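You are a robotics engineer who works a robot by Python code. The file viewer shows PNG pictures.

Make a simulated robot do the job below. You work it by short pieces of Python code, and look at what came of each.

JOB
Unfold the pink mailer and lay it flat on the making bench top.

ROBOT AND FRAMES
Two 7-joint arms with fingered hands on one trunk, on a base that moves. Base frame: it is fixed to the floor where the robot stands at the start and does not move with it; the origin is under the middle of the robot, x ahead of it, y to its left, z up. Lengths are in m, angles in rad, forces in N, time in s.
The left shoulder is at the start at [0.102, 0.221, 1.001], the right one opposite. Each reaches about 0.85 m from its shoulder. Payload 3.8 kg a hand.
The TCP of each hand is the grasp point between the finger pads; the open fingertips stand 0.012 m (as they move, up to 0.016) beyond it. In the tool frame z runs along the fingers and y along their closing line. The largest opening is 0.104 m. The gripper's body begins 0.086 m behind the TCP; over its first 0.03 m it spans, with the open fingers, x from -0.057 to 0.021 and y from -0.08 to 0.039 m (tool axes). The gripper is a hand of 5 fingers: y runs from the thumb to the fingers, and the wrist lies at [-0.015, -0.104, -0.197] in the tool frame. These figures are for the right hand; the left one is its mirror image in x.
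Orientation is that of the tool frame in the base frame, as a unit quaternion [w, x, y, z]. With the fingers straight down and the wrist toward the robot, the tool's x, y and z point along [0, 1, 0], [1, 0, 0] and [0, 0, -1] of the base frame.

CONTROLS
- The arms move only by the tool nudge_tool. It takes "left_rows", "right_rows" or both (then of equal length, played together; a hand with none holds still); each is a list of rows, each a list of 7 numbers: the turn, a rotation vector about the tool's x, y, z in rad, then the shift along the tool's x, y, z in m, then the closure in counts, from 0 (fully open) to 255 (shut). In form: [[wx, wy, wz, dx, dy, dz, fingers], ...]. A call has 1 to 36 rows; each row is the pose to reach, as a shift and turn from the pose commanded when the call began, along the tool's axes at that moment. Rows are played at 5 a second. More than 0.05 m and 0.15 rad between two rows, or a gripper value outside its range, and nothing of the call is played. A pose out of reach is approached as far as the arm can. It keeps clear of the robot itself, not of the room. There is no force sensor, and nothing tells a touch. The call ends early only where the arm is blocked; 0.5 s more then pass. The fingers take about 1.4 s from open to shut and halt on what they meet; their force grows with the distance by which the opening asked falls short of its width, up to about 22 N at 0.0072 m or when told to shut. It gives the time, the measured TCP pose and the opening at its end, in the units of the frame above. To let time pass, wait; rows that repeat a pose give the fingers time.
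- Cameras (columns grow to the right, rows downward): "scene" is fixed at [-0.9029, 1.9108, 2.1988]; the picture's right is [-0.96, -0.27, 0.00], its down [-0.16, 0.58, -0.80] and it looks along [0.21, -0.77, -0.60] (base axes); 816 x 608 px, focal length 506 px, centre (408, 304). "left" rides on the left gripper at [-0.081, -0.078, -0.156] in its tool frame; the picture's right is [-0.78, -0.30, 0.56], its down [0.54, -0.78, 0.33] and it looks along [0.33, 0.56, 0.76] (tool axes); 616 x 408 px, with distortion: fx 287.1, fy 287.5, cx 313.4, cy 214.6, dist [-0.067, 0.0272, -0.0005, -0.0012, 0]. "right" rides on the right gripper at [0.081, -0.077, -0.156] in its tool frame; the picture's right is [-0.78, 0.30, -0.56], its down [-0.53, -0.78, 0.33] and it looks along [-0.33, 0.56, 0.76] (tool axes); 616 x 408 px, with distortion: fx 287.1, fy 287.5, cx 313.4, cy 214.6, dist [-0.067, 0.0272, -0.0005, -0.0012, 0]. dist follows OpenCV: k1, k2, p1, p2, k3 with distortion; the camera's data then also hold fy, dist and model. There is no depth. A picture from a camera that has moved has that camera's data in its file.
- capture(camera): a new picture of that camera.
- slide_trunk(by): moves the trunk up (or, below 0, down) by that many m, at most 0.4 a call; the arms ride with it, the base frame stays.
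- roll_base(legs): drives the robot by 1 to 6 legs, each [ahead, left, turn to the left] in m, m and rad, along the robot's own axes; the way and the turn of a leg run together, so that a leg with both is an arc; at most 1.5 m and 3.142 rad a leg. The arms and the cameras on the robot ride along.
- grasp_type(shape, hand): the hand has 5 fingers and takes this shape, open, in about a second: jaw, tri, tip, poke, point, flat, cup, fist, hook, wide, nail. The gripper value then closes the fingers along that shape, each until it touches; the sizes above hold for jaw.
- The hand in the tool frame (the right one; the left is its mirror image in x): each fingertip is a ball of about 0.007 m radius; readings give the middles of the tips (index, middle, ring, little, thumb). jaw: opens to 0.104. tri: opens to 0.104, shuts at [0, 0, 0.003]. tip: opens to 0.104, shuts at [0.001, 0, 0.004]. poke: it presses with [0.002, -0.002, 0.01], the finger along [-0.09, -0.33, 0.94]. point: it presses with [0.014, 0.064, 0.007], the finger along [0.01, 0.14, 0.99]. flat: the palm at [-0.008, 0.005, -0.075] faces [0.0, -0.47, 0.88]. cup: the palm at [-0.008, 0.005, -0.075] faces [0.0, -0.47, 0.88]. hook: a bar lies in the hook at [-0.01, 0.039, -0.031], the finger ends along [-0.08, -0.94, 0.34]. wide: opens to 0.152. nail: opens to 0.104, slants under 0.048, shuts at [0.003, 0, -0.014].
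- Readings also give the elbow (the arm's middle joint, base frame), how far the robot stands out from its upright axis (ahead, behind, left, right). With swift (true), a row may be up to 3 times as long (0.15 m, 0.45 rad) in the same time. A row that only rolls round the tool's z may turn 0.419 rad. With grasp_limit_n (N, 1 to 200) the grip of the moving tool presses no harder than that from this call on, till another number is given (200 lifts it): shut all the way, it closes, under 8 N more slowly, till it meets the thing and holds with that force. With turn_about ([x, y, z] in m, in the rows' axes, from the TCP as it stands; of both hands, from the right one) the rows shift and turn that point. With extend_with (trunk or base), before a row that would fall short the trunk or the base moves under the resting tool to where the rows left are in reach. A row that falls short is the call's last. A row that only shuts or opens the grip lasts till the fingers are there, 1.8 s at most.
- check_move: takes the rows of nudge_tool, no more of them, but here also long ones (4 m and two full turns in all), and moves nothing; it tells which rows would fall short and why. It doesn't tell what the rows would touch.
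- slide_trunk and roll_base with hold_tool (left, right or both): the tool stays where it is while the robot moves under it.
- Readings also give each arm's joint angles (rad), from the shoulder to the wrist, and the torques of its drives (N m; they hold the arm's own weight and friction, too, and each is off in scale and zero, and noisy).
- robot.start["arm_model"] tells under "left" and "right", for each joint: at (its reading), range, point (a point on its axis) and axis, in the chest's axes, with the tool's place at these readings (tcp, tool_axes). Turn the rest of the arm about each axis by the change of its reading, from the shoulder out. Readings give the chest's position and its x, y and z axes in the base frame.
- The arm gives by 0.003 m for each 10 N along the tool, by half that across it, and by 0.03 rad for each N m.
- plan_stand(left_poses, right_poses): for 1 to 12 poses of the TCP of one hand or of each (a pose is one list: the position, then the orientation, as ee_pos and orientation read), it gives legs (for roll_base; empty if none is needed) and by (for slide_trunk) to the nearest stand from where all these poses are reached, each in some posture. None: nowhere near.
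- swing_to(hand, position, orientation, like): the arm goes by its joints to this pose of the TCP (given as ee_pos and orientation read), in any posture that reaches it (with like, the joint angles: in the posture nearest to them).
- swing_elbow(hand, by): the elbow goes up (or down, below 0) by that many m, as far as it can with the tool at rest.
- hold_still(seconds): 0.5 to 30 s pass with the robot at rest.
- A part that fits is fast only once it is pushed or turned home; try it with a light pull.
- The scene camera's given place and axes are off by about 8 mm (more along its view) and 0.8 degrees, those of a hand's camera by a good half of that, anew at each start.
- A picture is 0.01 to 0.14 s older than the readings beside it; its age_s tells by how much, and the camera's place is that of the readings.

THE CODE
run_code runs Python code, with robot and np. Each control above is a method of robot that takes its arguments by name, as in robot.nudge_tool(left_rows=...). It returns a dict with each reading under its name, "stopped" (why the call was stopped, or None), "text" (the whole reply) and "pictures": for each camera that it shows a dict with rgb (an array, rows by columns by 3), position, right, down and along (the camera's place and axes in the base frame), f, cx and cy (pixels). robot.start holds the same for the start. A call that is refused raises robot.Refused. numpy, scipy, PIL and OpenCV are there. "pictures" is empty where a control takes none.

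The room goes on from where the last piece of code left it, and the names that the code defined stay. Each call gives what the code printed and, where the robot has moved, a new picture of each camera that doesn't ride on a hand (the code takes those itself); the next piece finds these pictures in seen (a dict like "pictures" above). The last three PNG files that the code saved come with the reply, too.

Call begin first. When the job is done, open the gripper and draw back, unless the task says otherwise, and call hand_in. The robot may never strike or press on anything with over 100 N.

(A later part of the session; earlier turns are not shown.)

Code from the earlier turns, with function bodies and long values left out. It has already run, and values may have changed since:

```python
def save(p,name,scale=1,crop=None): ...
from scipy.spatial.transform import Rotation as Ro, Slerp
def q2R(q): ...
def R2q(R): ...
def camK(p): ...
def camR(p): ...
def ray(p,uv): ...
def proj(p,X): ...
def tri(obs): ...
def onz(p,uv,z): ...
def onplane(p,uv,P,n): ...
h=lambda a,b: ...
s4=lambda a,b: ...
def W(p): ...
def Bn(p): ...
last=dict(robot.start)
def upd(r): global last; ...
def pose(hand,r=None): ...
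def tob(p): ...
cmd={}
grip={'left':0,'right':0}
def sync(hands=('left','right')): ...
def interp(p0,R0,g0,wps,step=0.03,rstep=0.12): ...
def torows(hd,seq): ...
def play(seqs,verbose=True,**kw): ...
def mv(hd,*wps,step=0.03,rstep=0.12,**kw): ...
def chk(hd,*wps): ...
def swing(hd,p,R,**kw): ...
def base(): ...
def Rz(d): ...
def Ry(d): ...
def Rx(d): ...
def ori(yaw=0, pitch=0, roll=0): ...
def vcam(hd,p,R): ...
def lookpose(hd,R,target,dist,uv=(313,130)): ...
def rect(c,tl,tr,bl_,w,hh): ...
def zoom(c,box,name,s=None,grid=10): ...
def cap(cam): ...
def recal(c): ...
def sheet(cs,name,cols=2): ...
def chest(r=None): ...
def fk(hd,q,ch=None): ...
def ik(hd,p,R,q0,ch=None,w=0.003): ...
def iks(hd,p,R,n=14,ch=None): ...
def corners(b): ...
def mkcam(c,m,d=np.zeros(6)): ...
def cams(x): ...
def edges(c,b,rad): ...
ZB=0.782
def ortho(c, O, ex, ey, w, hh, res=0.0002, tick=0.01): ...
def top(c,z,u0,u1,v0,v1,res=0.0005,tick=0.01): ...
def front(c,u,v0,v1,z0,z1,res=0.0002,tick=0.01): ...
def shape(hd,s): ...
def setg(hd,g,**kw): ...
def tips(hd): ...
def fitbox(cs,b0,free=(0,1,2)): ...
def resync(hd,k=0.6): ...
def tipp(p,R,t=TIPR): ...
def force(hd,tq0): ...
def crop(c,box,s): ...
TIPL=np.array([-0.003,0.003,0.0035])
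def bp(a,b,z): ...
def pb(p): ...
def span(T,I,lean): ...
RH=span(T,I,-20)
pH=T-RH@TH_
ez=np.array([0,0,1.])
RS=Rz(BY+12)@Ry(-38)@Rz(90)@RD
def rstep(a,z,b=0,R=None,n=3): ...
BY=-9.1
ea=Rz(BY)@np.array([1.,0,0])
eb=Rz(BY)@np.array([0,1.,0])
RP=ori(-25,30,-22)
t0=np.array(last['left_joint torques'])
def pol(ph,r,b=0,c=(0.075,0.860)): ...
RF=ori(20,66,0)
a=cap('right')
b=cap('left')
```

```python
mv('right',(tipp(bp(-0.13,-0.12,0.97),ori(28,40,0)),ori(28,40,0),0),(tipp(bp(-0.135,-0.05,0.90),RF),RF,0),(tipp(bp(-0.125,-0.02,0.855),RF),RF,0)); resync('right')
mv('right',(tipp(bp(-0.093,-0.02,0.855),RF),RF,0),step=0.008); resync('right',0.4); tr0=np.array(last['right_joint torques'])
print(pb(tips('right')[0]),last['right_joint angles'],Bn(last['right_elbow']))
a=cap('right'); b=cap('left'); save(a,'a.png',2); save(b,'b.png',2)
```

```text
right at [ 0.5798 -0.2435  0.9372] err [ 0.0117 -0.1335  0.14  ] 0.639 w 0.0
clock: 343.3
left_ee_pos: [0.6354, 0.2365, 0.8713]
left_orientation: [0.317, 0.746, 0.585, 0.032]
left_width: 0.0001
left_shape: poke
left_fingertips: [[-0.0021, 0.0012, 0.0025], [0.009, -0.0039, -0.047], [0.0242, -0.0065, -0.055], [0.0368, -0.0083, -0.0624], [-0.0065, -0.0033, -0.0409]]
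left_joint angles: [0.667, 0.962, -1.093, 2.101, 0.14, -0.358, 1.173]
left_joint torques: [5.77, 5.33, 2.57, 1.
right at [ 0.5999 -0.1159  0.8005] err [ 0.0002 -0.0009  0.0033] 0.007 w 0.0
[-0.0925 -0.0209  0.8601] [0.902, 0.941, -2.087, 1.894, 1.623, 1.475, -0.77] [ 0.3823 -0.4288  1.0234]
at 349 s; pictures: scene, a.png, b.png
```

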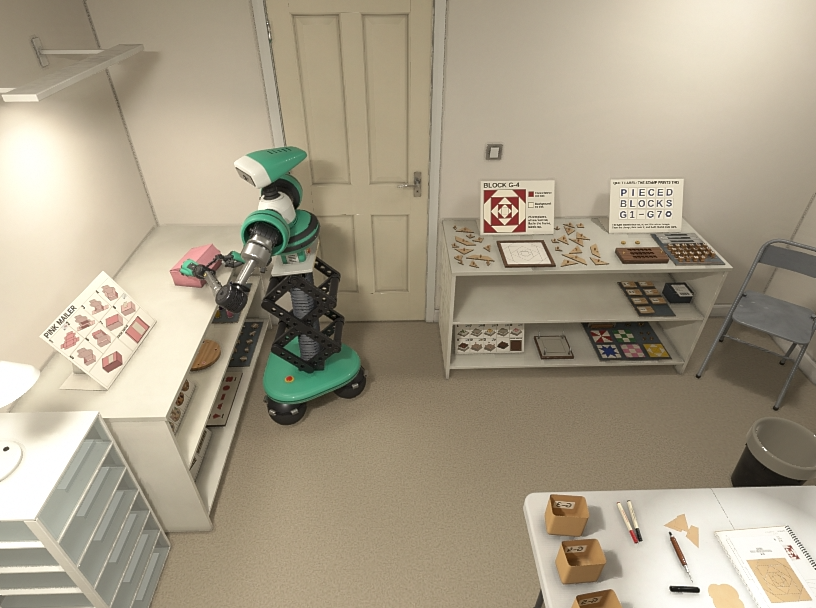

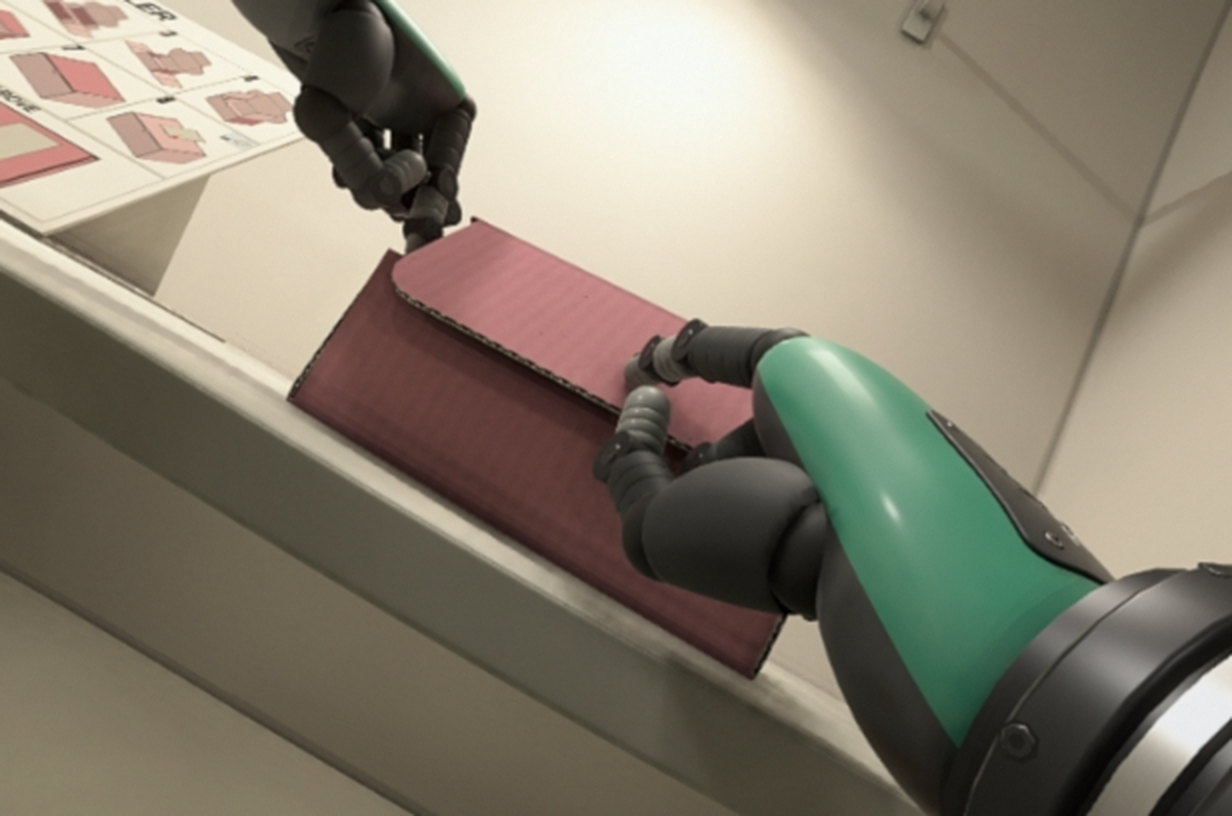

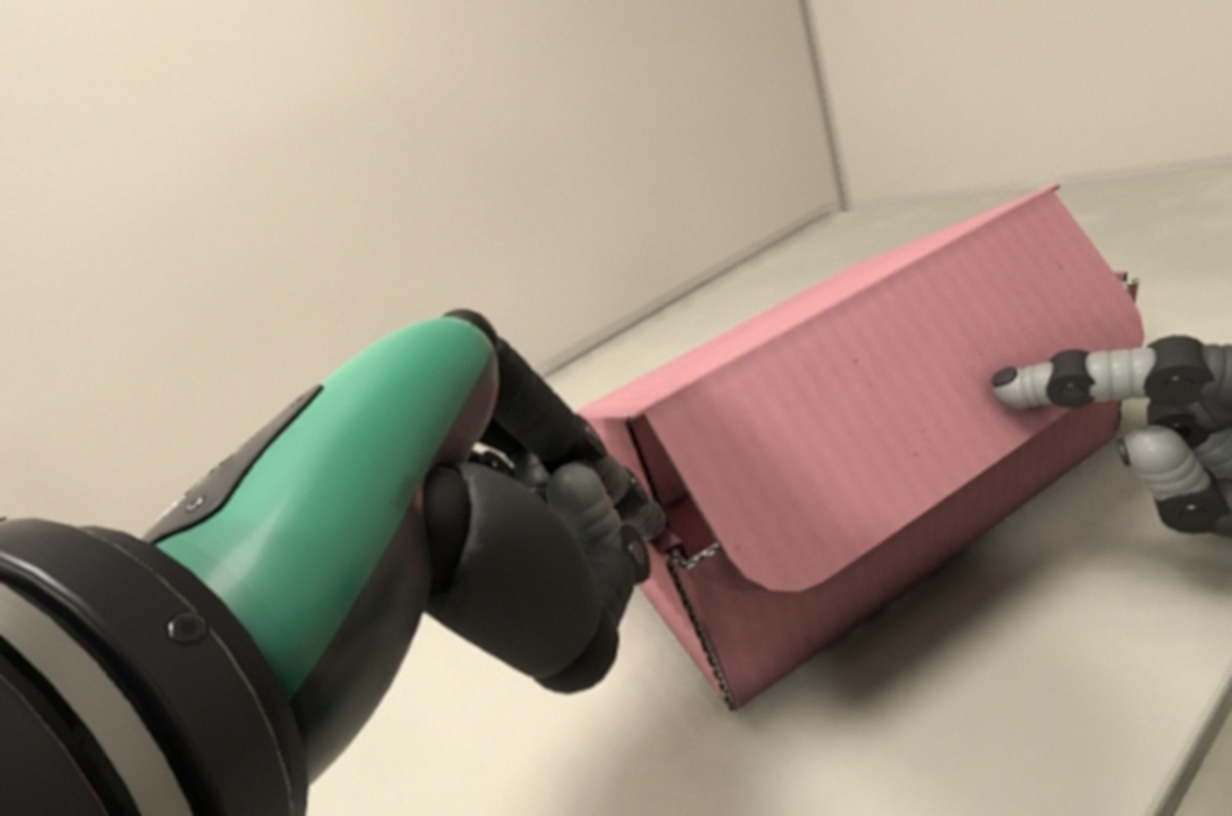

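```python
class Short(Exception): pass
def play(seqs,verbose=True,tol=0.016,**kw):
    n=max(len(s) for s in seqs.values())
    seqs={k:s+[s[-1]]*(n-len(s)) for k,s in seqs.items()}
    for i in range(0,n,36):
        a={hd+'_rows':torows(hd,s[i:i+36]) for hd,s in seqs.items()}
        r=upd(robot.nudge_tool(**a,**kw))
        bad=False
        for hd,s in seqs.items():
            p,R,g=s[i:i+36][-1]; pm,Rm=pose(hd); grip[hd]=g
            e=pm-p; er=np.linalg.norm(Ro.from_matrix(R.T@Rm).as_rotvec())
            if r['stopped'] or np.linalg.norm(e)>tol or er>0.08: cmd[hd]=(pm,Rm); bad=True
            else: cmd[hd]=(p,R)
            if verbose or bad: print(hd,'at',pm,'err',e,round(er,3),'w',r[hd+'_width'])
        if bad:
            print({hd:r[hd+'_joint angles'] for hd in seqs}); raise Short(r['text'][-500:])
    return True
mv('right',(tipp(bp(-0.11,-0.02,0.868),RF),RF,0),(tipp(bp(-0.125,-0.02,0.875),RF),RF,0),step=0.006)
a=cap('right'); b=cap('left'); save(a,'a.png',2); save(b,'b.png',2); print(last['right_joint angles'])
```

```text
right at [ 0.5701 -0.1103  0.8165] err [ 0.002  -0.0003 -0.0007] 0.004 w 0.0
[0.873, 0.99, -2.101, 2.009, 1.587, 1.492, -0.852]
at 350 s; pictures: scene, a.png, b.png
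```

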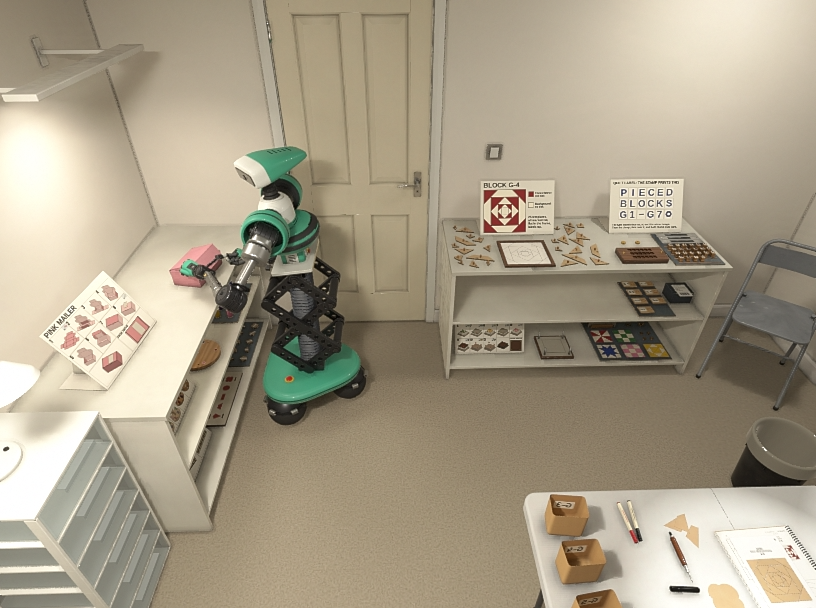

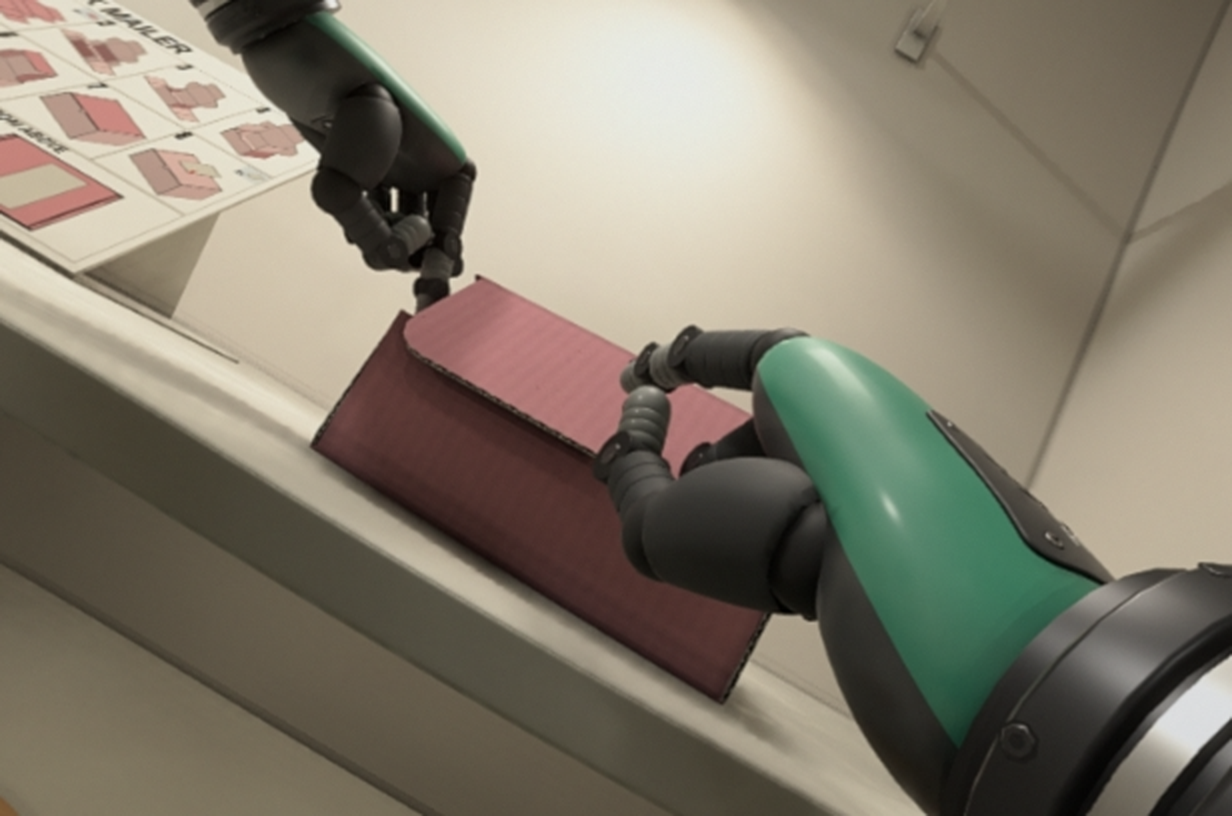

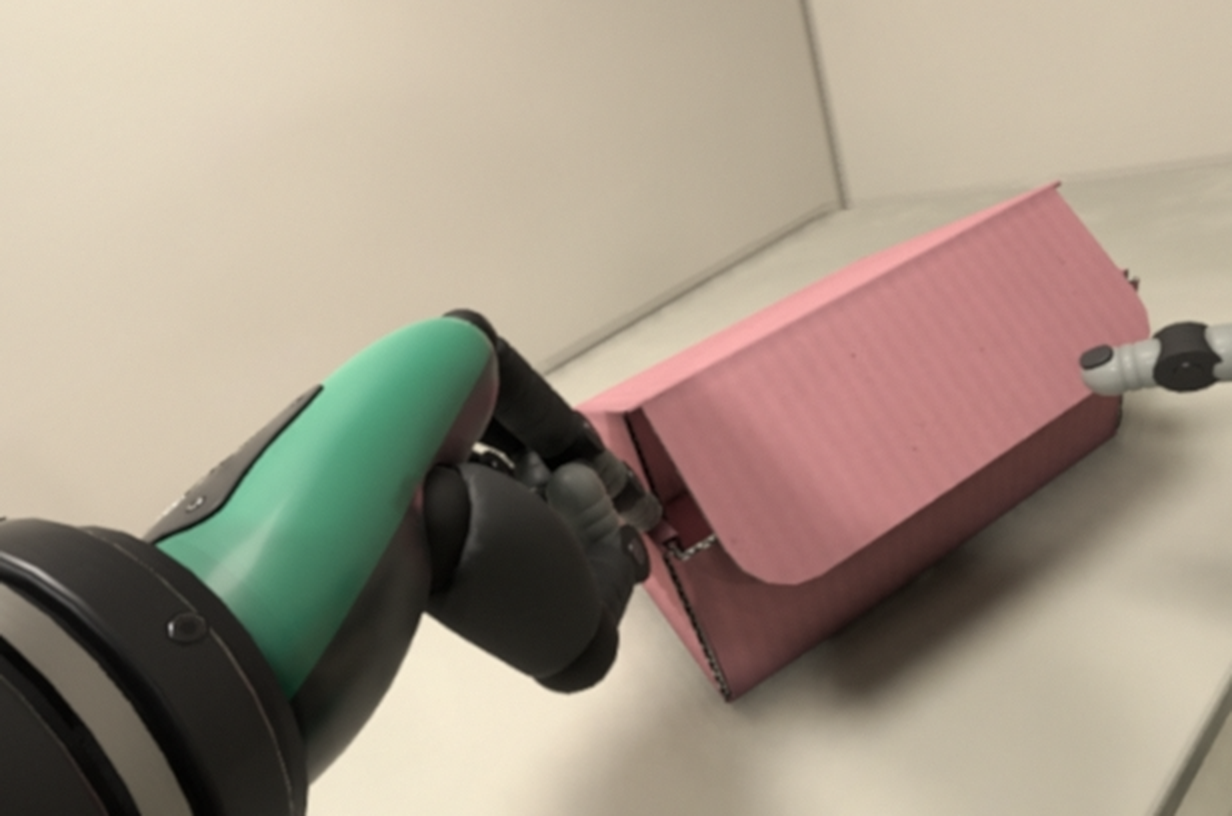

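```python
for n,c,uv,bb in [('lid FL',b,h(622,410),0.102),('flap end L',b,h(800,584),0.075),('flap end L',a,h(420,357),0.075),('lid FL',a,h(478,277),0.102)]:
    print(n,pb(onplane(c,uv,bp(0,bb,0),eb)))
print(pb(tri([(a,h(420,357)),(b,h(800,584))])[0]), pb(tri([(a,h(478,277)),(b,h(622,410))])[0]), pb(tri([(a,h(313,447)),(b,h(729,700))])[0]), pb(onz(a,h(724,702),ZB)))
print(pb(tips('left')[0]),force('left',t0))
def mv(hd,*wps,step=0.03,rstep=0.12,check=True,**kw):
    seq=interp(*cmd[hd],grip[hd],wps,step,rstep)
    if check and len(seq)>3:
        sub=seq if len(seq)<=36 else [seq[int(i)] for i in np.linspace(0,len(seq)-1,36)]
        t=robot.check_move(**{hd+'_rows':torows(hd,sub)})['text']
        if 'every row' not in t: raise Short('CHECK: '+t)
    return play({hd:seq},**kw)
RC=ori(62,48,0)
r=chk('right',(tipp(bp(-0.125,-0.08,0.87),ori(40,55,0)),ori(40,55,0)),(tipp(bp(-0.11,-0.125,0.86),RC),RC),(tipp(bp(-0.094,-0.075,0.83),RC),RC),*[(tipp(pol(ph,0.15,-0.07),ori(62,65,0)),ori(62,65,0)) for ph in (20,40,60)])
```

```text
lid FL [-0.0544  0.102   0.9084]
flap end L [-0.0809  0.075   0.8322]
flap end L [-0.0922  0.075   0.8424]
lid FL [-0.0427  0.102   0.9048]
[-0.0884  0.0783  0.8421] [-0.0457  0.1     0.9041] [-0.0644  0.1103  0.7813] [-0.0773 -0.1139  0.782 ]
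[-0.049   0.1096  0.868 ] [-0.5 -0.4  7.9]
every row is in reach
right fingertips at the last pose, as now bent (base frame): [[0.719, 0.064, 0.989], [0.728, -0.02, 0.95], [0.742, -0.029, 0.949], [0.753, -0.035, 0.952], [0.708, 0.028, 0.972]]
at 350 s; pictures: scene
```

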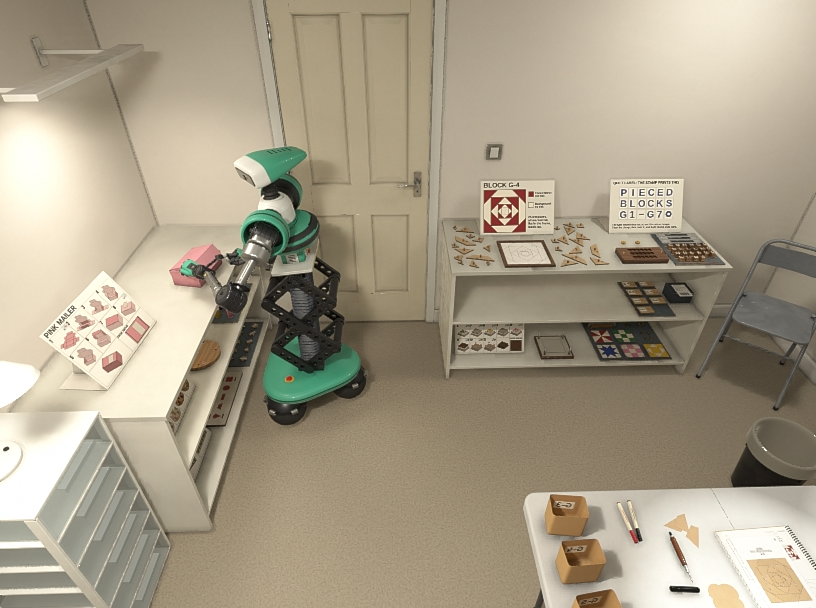

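```python
mv('right',(tipp(bp(-0.125,-0.08,0.875),ori(40,55,0)),ori(40,55,0),0),(tipp(bp(-0.115,-0.14,0.87),RC),RC,0)); resync('right')
a=cap('right'); b=cap('left'); save(a,'a.png',2); save(b,'b.png',2); print(last['right_joint angles'],Bn(last['right_elbow']),a['position'])
```

```text
right at [ 0.5722 -0.2516  0.8226] err [ 0.0016  0.0001 -0.0002] 0.005 w 0.0
[1.304, 1.51, -2.115, 1.763, 0.436, 0.983, 0.49] [ 0.2894 -0.499   1.141 ] [ 0.4233 -0.3631  0.872 ]
at 353 s; pictures: scene, a.png, b.png
```

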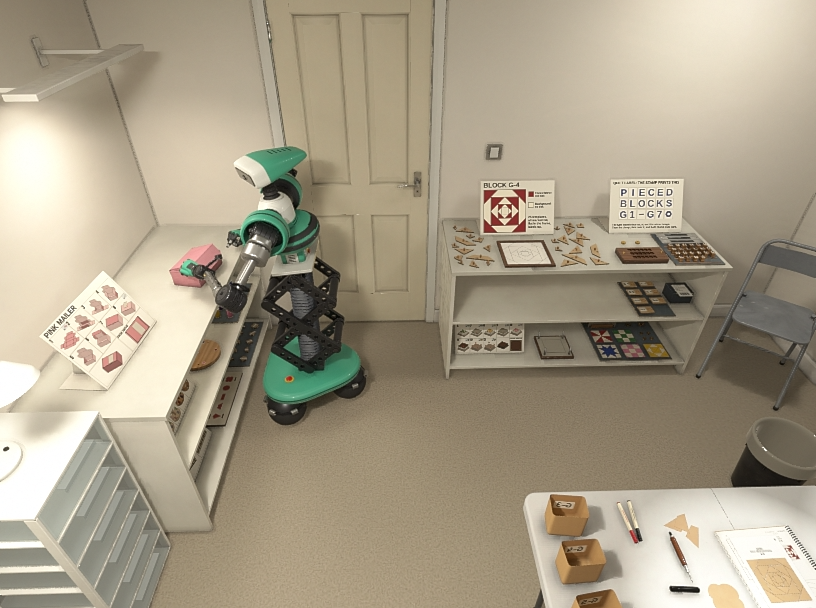

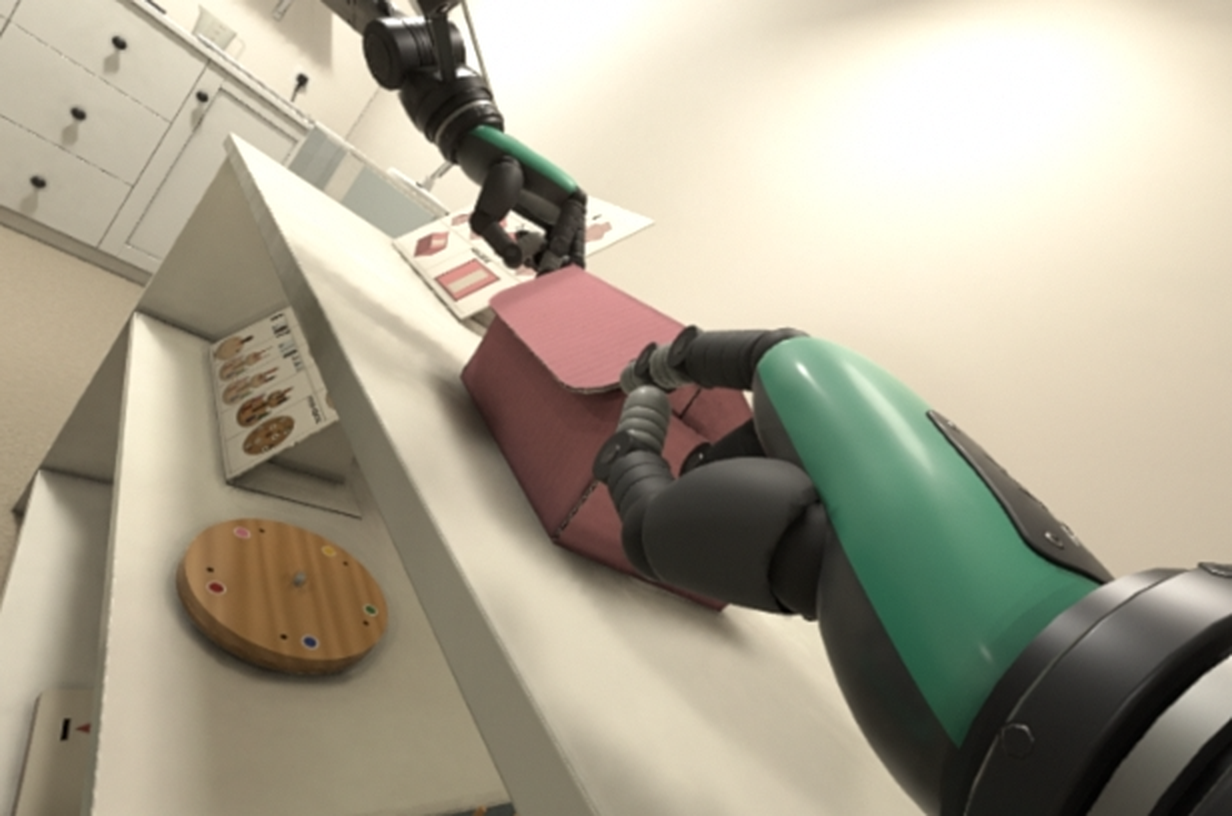

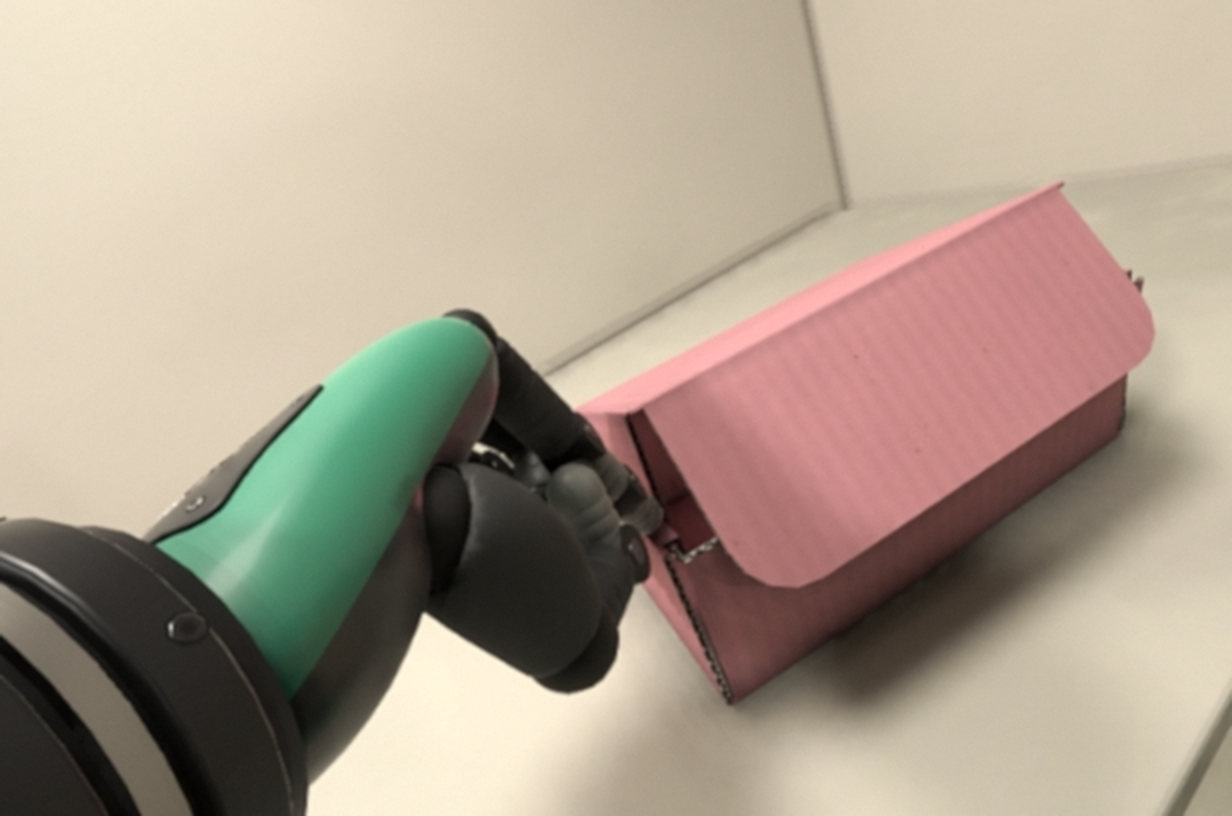

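```python
FR=tri([(a,h(555,543)),(b,h(1121,431))]); FL=tri([(a,h(461,374)),(b,h(732,703))]); print(pb(FR[0]),FR[1],pb(FL[0]),FL[1])
X=tri([(a,h(563,384)),(b,h(1135,368))]); print(pb(X[0]),X[1])
print(pb(onz(a,h(722,611),ZB)))
```

```text
[-0.073  -0.1135  0.7821] [0.0003, 0.0003] [-0.0668  0.112   0.7846] [0.0001, 0.0001]
[-0.0974 -0.0734  0.843 ] [0.0005, 0.0005]
[ 0.0667 -0.1167  0.782 ]
at 353 s; pictures: none, as the robot has not moved
```

```python
BX=bp(0,-0.0027,0); BY=-10.7
ea=Rz(BY)@np.array([1.,0,0]); eb=Rz(BY)@np.array([0,1.,0])
mv('right',(tipp(bp(-0.112,-0.12,0.85),RC),RC,0),(tipp(bp(-0.100,-0.10,0.832),RC),RC,0),step=0.012); resync('right',0.5)
mv('right',(tipp(bp(-0.089,-0.07,0.828),RC),RC,0),step=0.008); tr0=np.array(last['right_joint torques'])
ims=[cap('left'),cap('right')]
RC2=ori(62,58,0)
mv('right',(tipp(bp(-0.089,-0.07,0.85),RC),RC,0),(tipp(bp(-0.088,-0.068,0.872),RC2),RC2,0),(tipp(pol(12,0.156,-0.066),RC2),RC2,0),step=0.005,rstep=0.04)
print(force('right',tr0),force('left',t0),pb(tips('left')[0]))
ims+=[cap('left'),cap('right')]; sheet(ims,'a.png')
```

```text
right at [ 0.5893 -0.2152  0.7855] err [ 0.0003 -0.0011  0.0007] 0.007 w 0.0
right at [ 0.6067 -0.1858  0.781 ] err [0.0013 0.0009 0.0002] 0.007 w 0.0
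right at [ 0.6231 -0.1775  0.8387] err [ 0.0016 -0.0005 -0.    ] 0.007 w 0.0
[-1.8 -2.3 -1.5] [2.6 3.  8.7] [-0.0537  0.1142  0.8679]
at 360 s; pictures: scene, a.png
```

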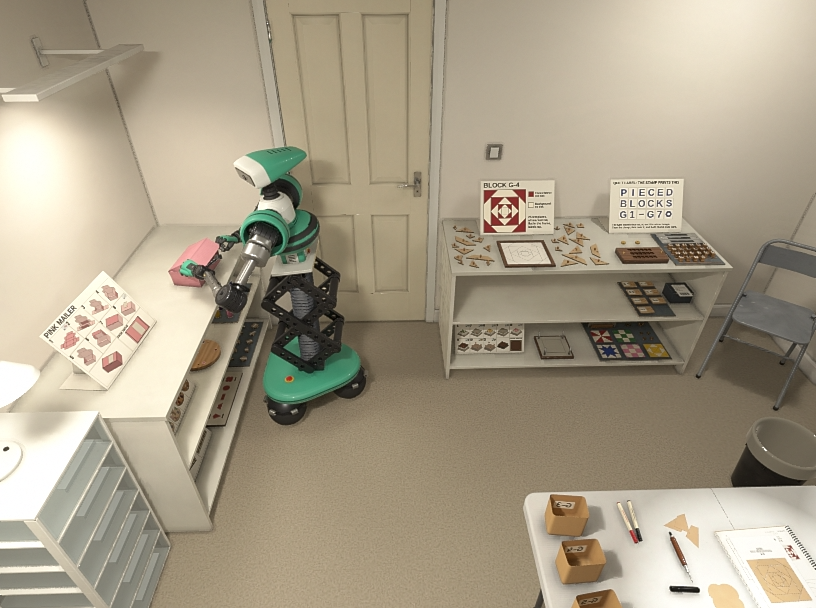

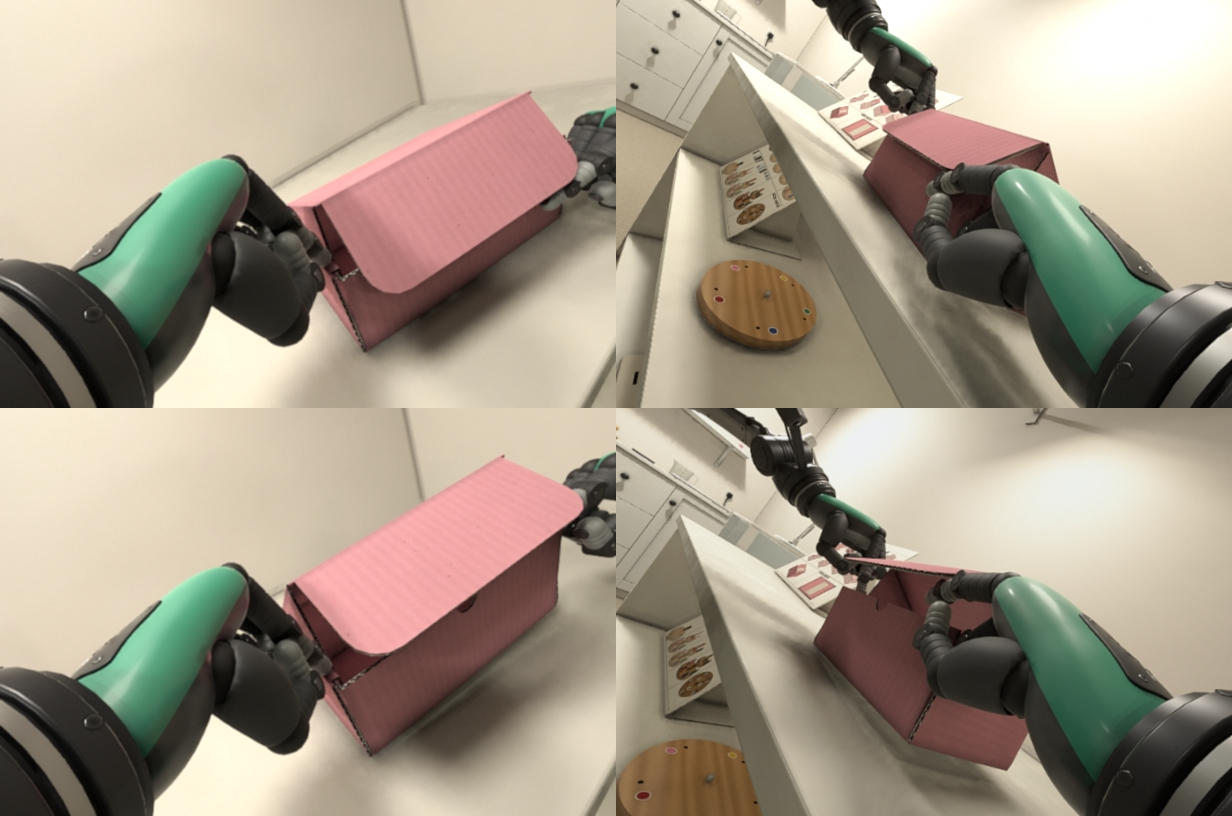

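```python
a=ims[-1]; b=ims[-2]; save(a,'a.png',2); save(b,'b.png',2)
```

```text
at 360 s; pictures: a.png, b.png
```

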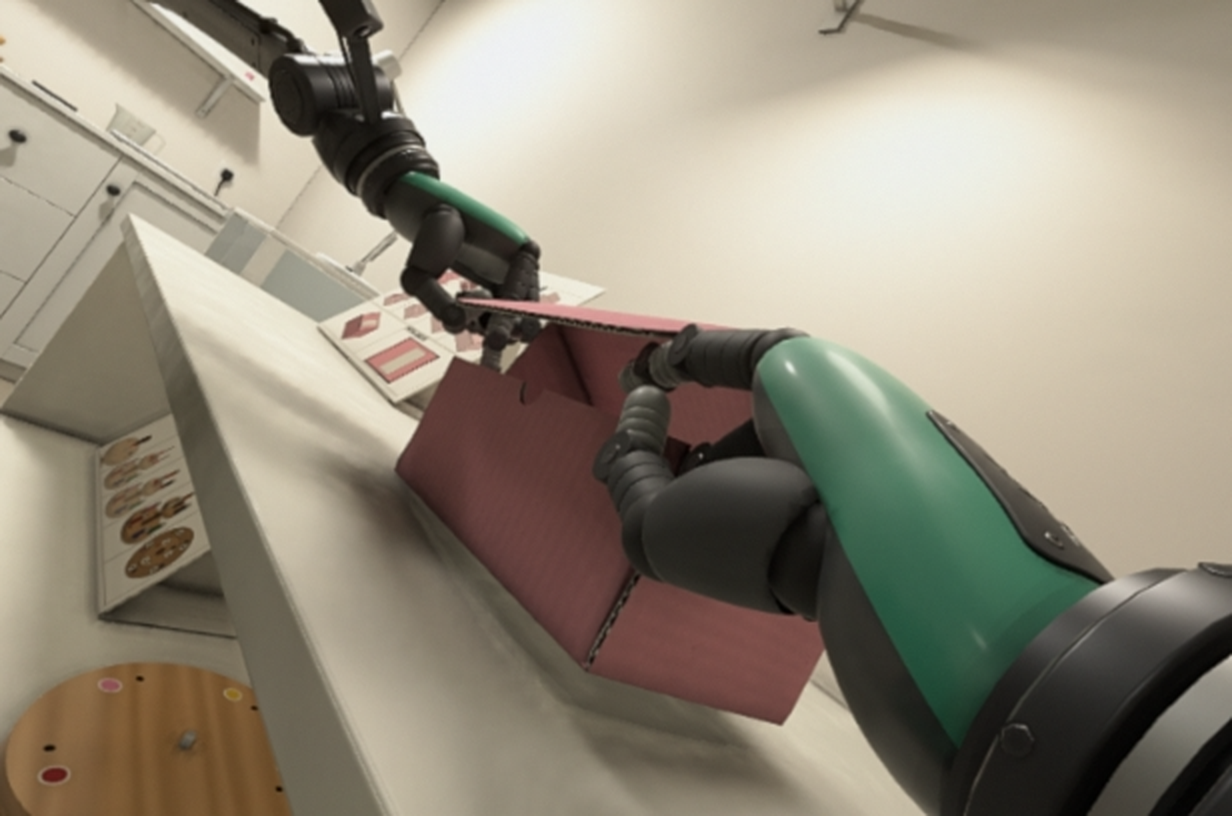

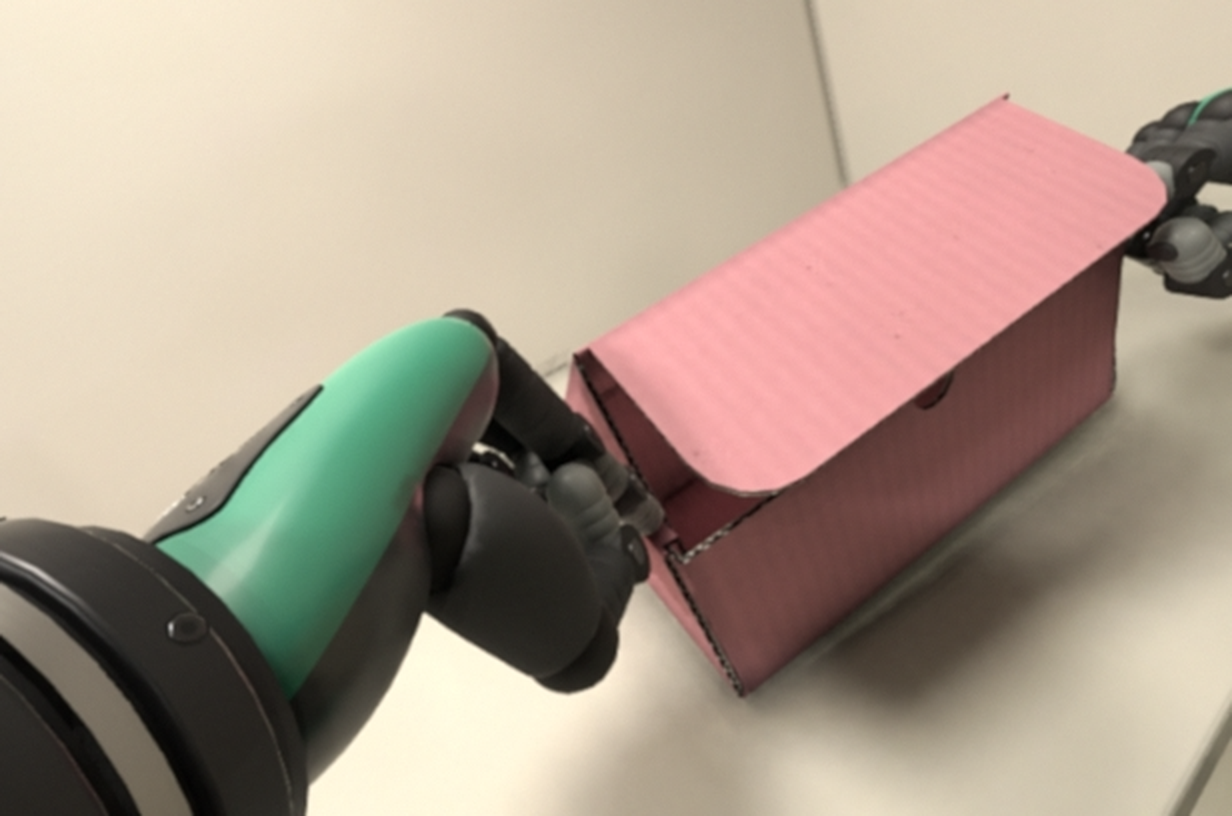

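```python
mv('right',(tipp(bp(-0.090,-0.068,0.876),RC2),RC2,0),(tipp(bp(-0.093,-0.068,0.858),RC2),RC2,0),step=0.004)
mv('right',(tipp(bp(-0.125,-0.075,0.856),RC2),RC2,0),step=0.008)
RF=ori(25,64,0)
mv('right',(tipp(bp(-0.14,-0.02,0.86),RF),RF,0)); resync('right')
a=cap('right'); b=cap('left'); save(a,'a.png',2); save(b,'b.png',2); print(last['right_joint angles'],Bn(last['right_elbow']),a['position'],force('left',t0))
```

```text
right at [ 0.6053 -0.1766  0.8046] err [-0.0007 -0.0005  0.0003] 0.007 w 0.0961
right at [ 0.573  -0.1767  0.8039] err [-0.0003  0.0003  0.0016] 0.007 w 0.0961
right at [ 0.554  -0.1093  0.8044] err [ 0.0008 -0.0006  0.0012] 0.004 w 0.0961
[0.719, 1.068, -1.948, 2.005, 1.461, 1.344, -0.789] [ 0.3409 -0.451   1.0266] [ 0.3617 -0.1111  0.804 ] [ 1.3 -2.3  8.3]
at 367 s; pictures: scene, a.png, b.png
```

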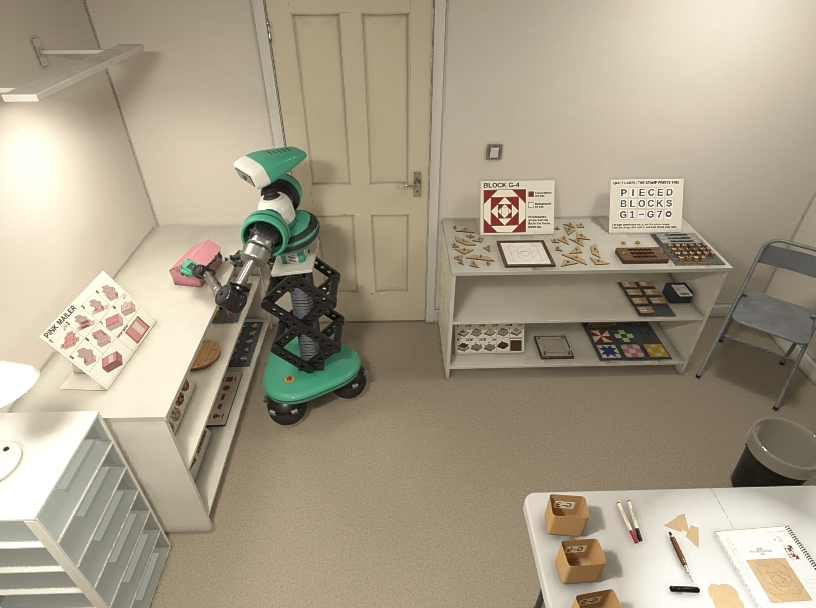

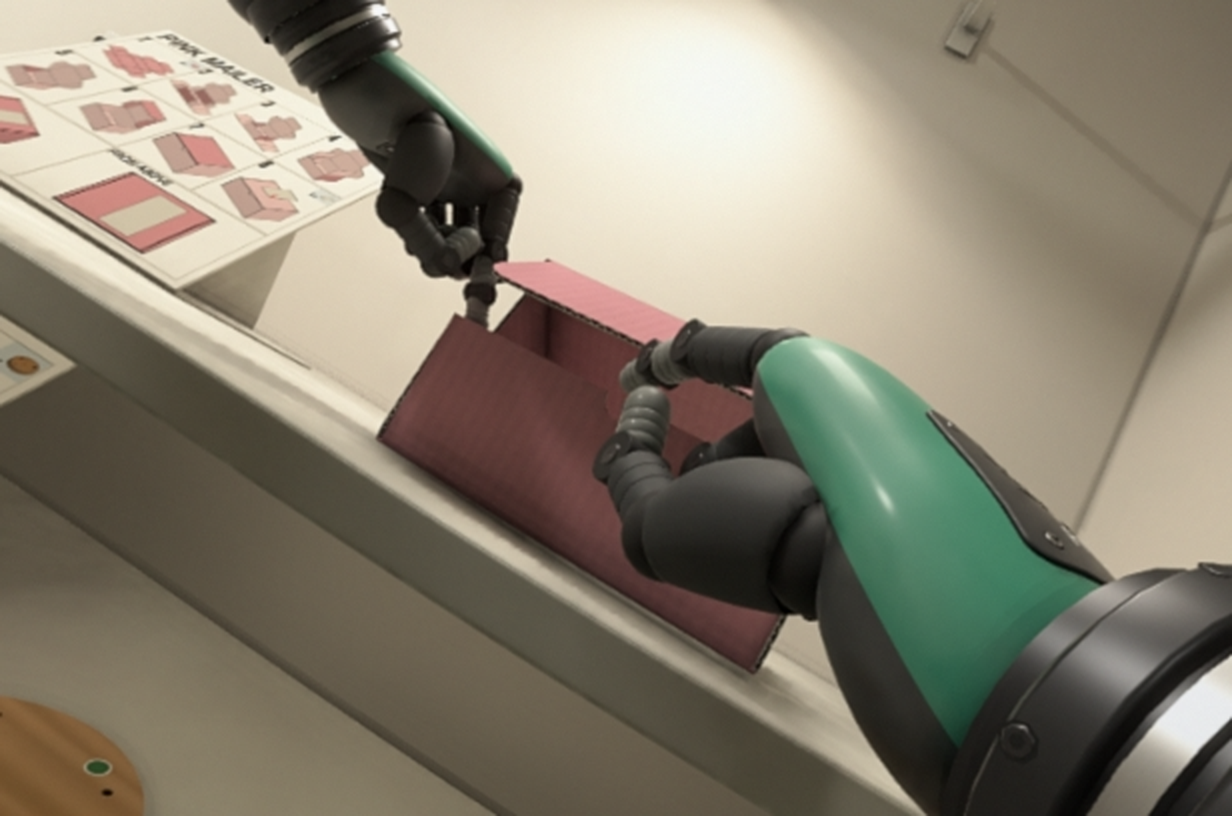

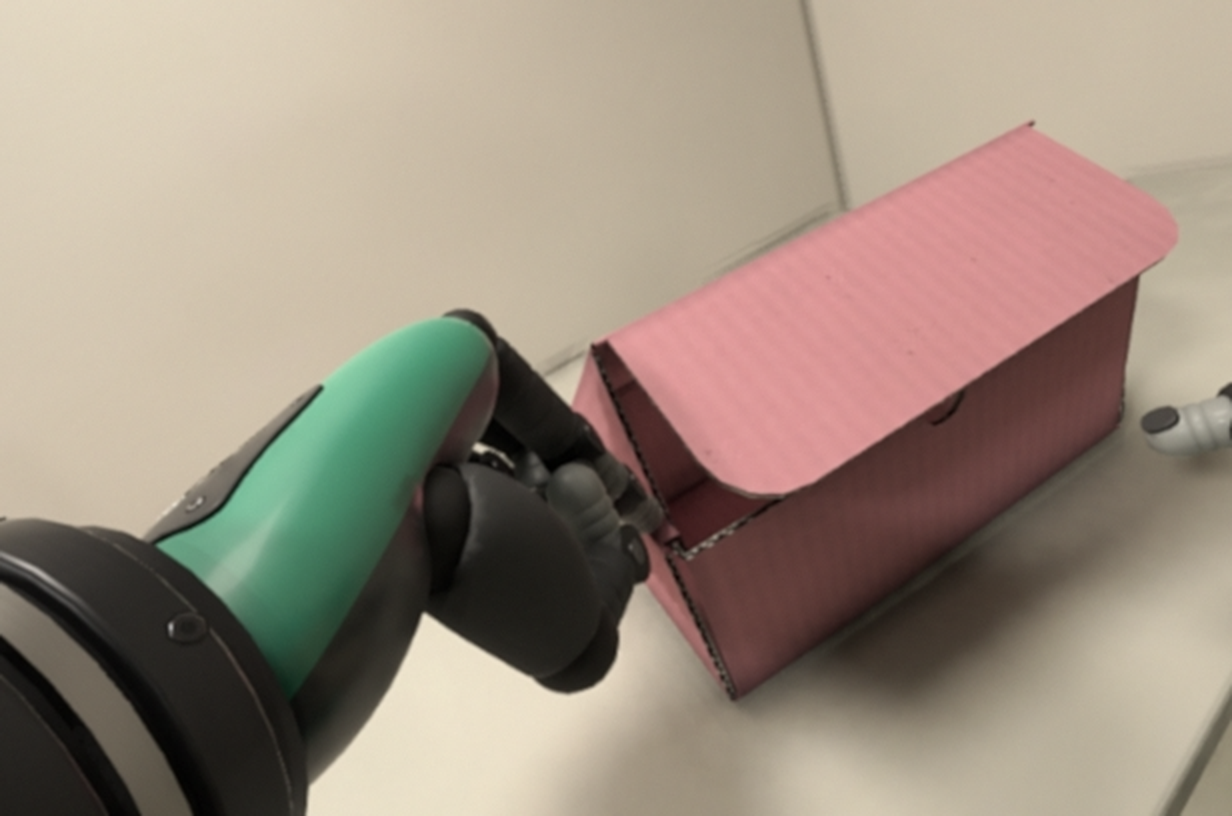

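```python
mv('right',(tipp(bp(-0.13,0.045,0.868),RF),RF,0),step=0.015); resync('right',0.4)
mv('right',(tipp(bp(-0.092,0.05,0.868),RF),RF,0),step=0.008); tr0=np.array(last['right_joint torques'])
ims=[cap('left'),cap('right')]
mv('right',*[(tipp(pol(ph,r_,0.05),RF),RF,0) for ph,r_ in ((8,0.162),(14,0.156),(22,0.152))],step=0.005)
print(force('right',tr0),force('left',t0),pb(tips('left')[0]))
ims+=[cap('left'),cap('right')]; sheet(ims,'a.png')
```

```text
right at [ 0.5751 -0.0448  0.8108] err [ 0.      0.0019 -0.0004] 0.003 w 0.0961
right at [ 0.6144 -0.0494  0.8099] err [ 0.0011 -0.0005 -0.0013] 0.004 w 0.0961
right at [ 0.6399 -0.0531  0.8598] err [ 0.001   0.0006 -0.0003] 0.002 w 0.0961
[-1.7 -0.1 -1.5] [-0.7  0.5  9.3] [-0.054   0.1121  0.8685]
at 372 s; pictures: scene, a.png
```

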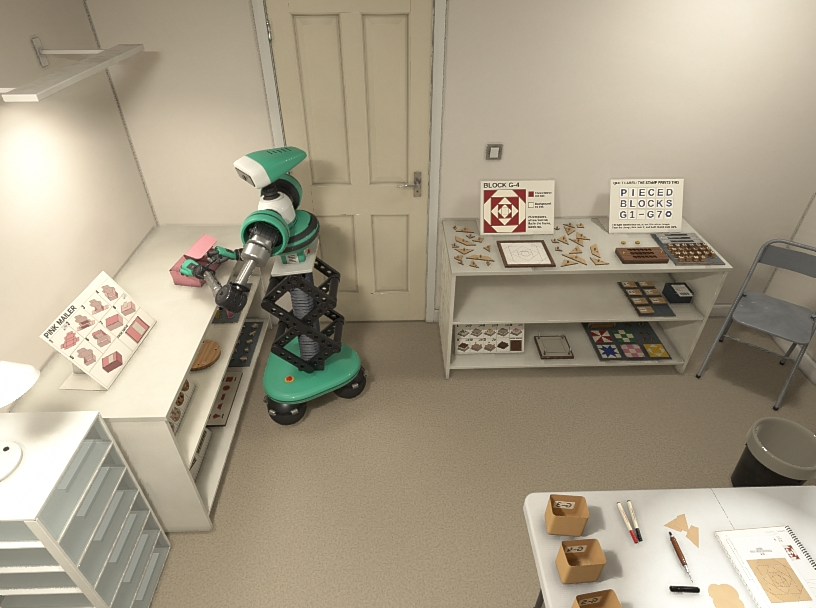

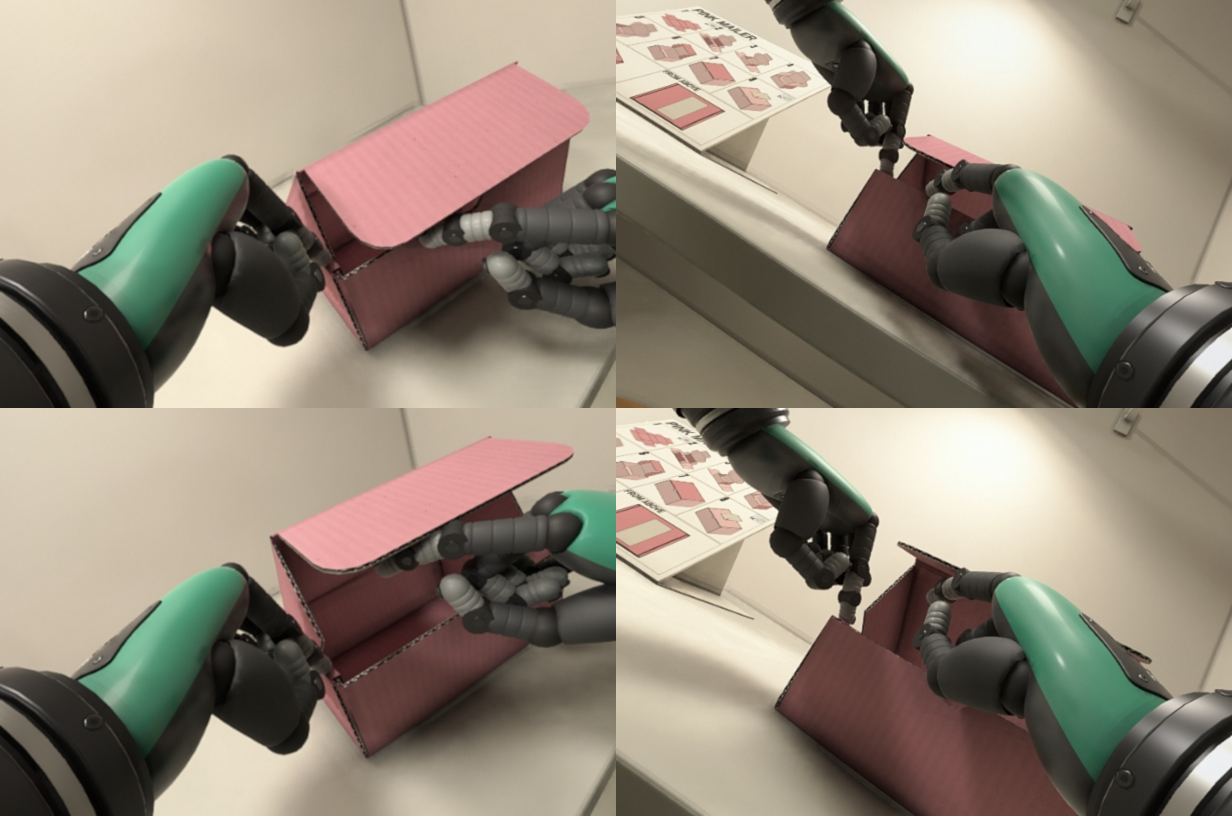

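```python
ims=[]
for phs in ((30,38,45),(52,60,68)):
    mv('right',*[(tipp(pol(ph,0.150,0.05),RF),RF,0) for ph in phs],step=0.007)
    print(force('right',tr0),force('left',t0),pb(tips('left')[0]))
    ims+=[cap('left'),cap('right')]
sheet(ims,'a.png')
```

```text
right at [ 0.6745 -0.0589  0.9076] err [ 0.0013  0.0013 -0.0016] 0.002 w 0.0
[-3.2 -0.8 -1.4] [ 0.5 -0.7  8.8] [-0.054   0.112   0.8686]
right at [ 0.723  -0.0689  0.942 ] err [ 0.0008  0.0005 -0.0002] 0.002 w 0.0961
[-7.6 -2.  -2.7] [ 1.1 -1.5  8.1] [-0.054   0.112   0.8685]
at 377 s; pictures: scene, a.png
```

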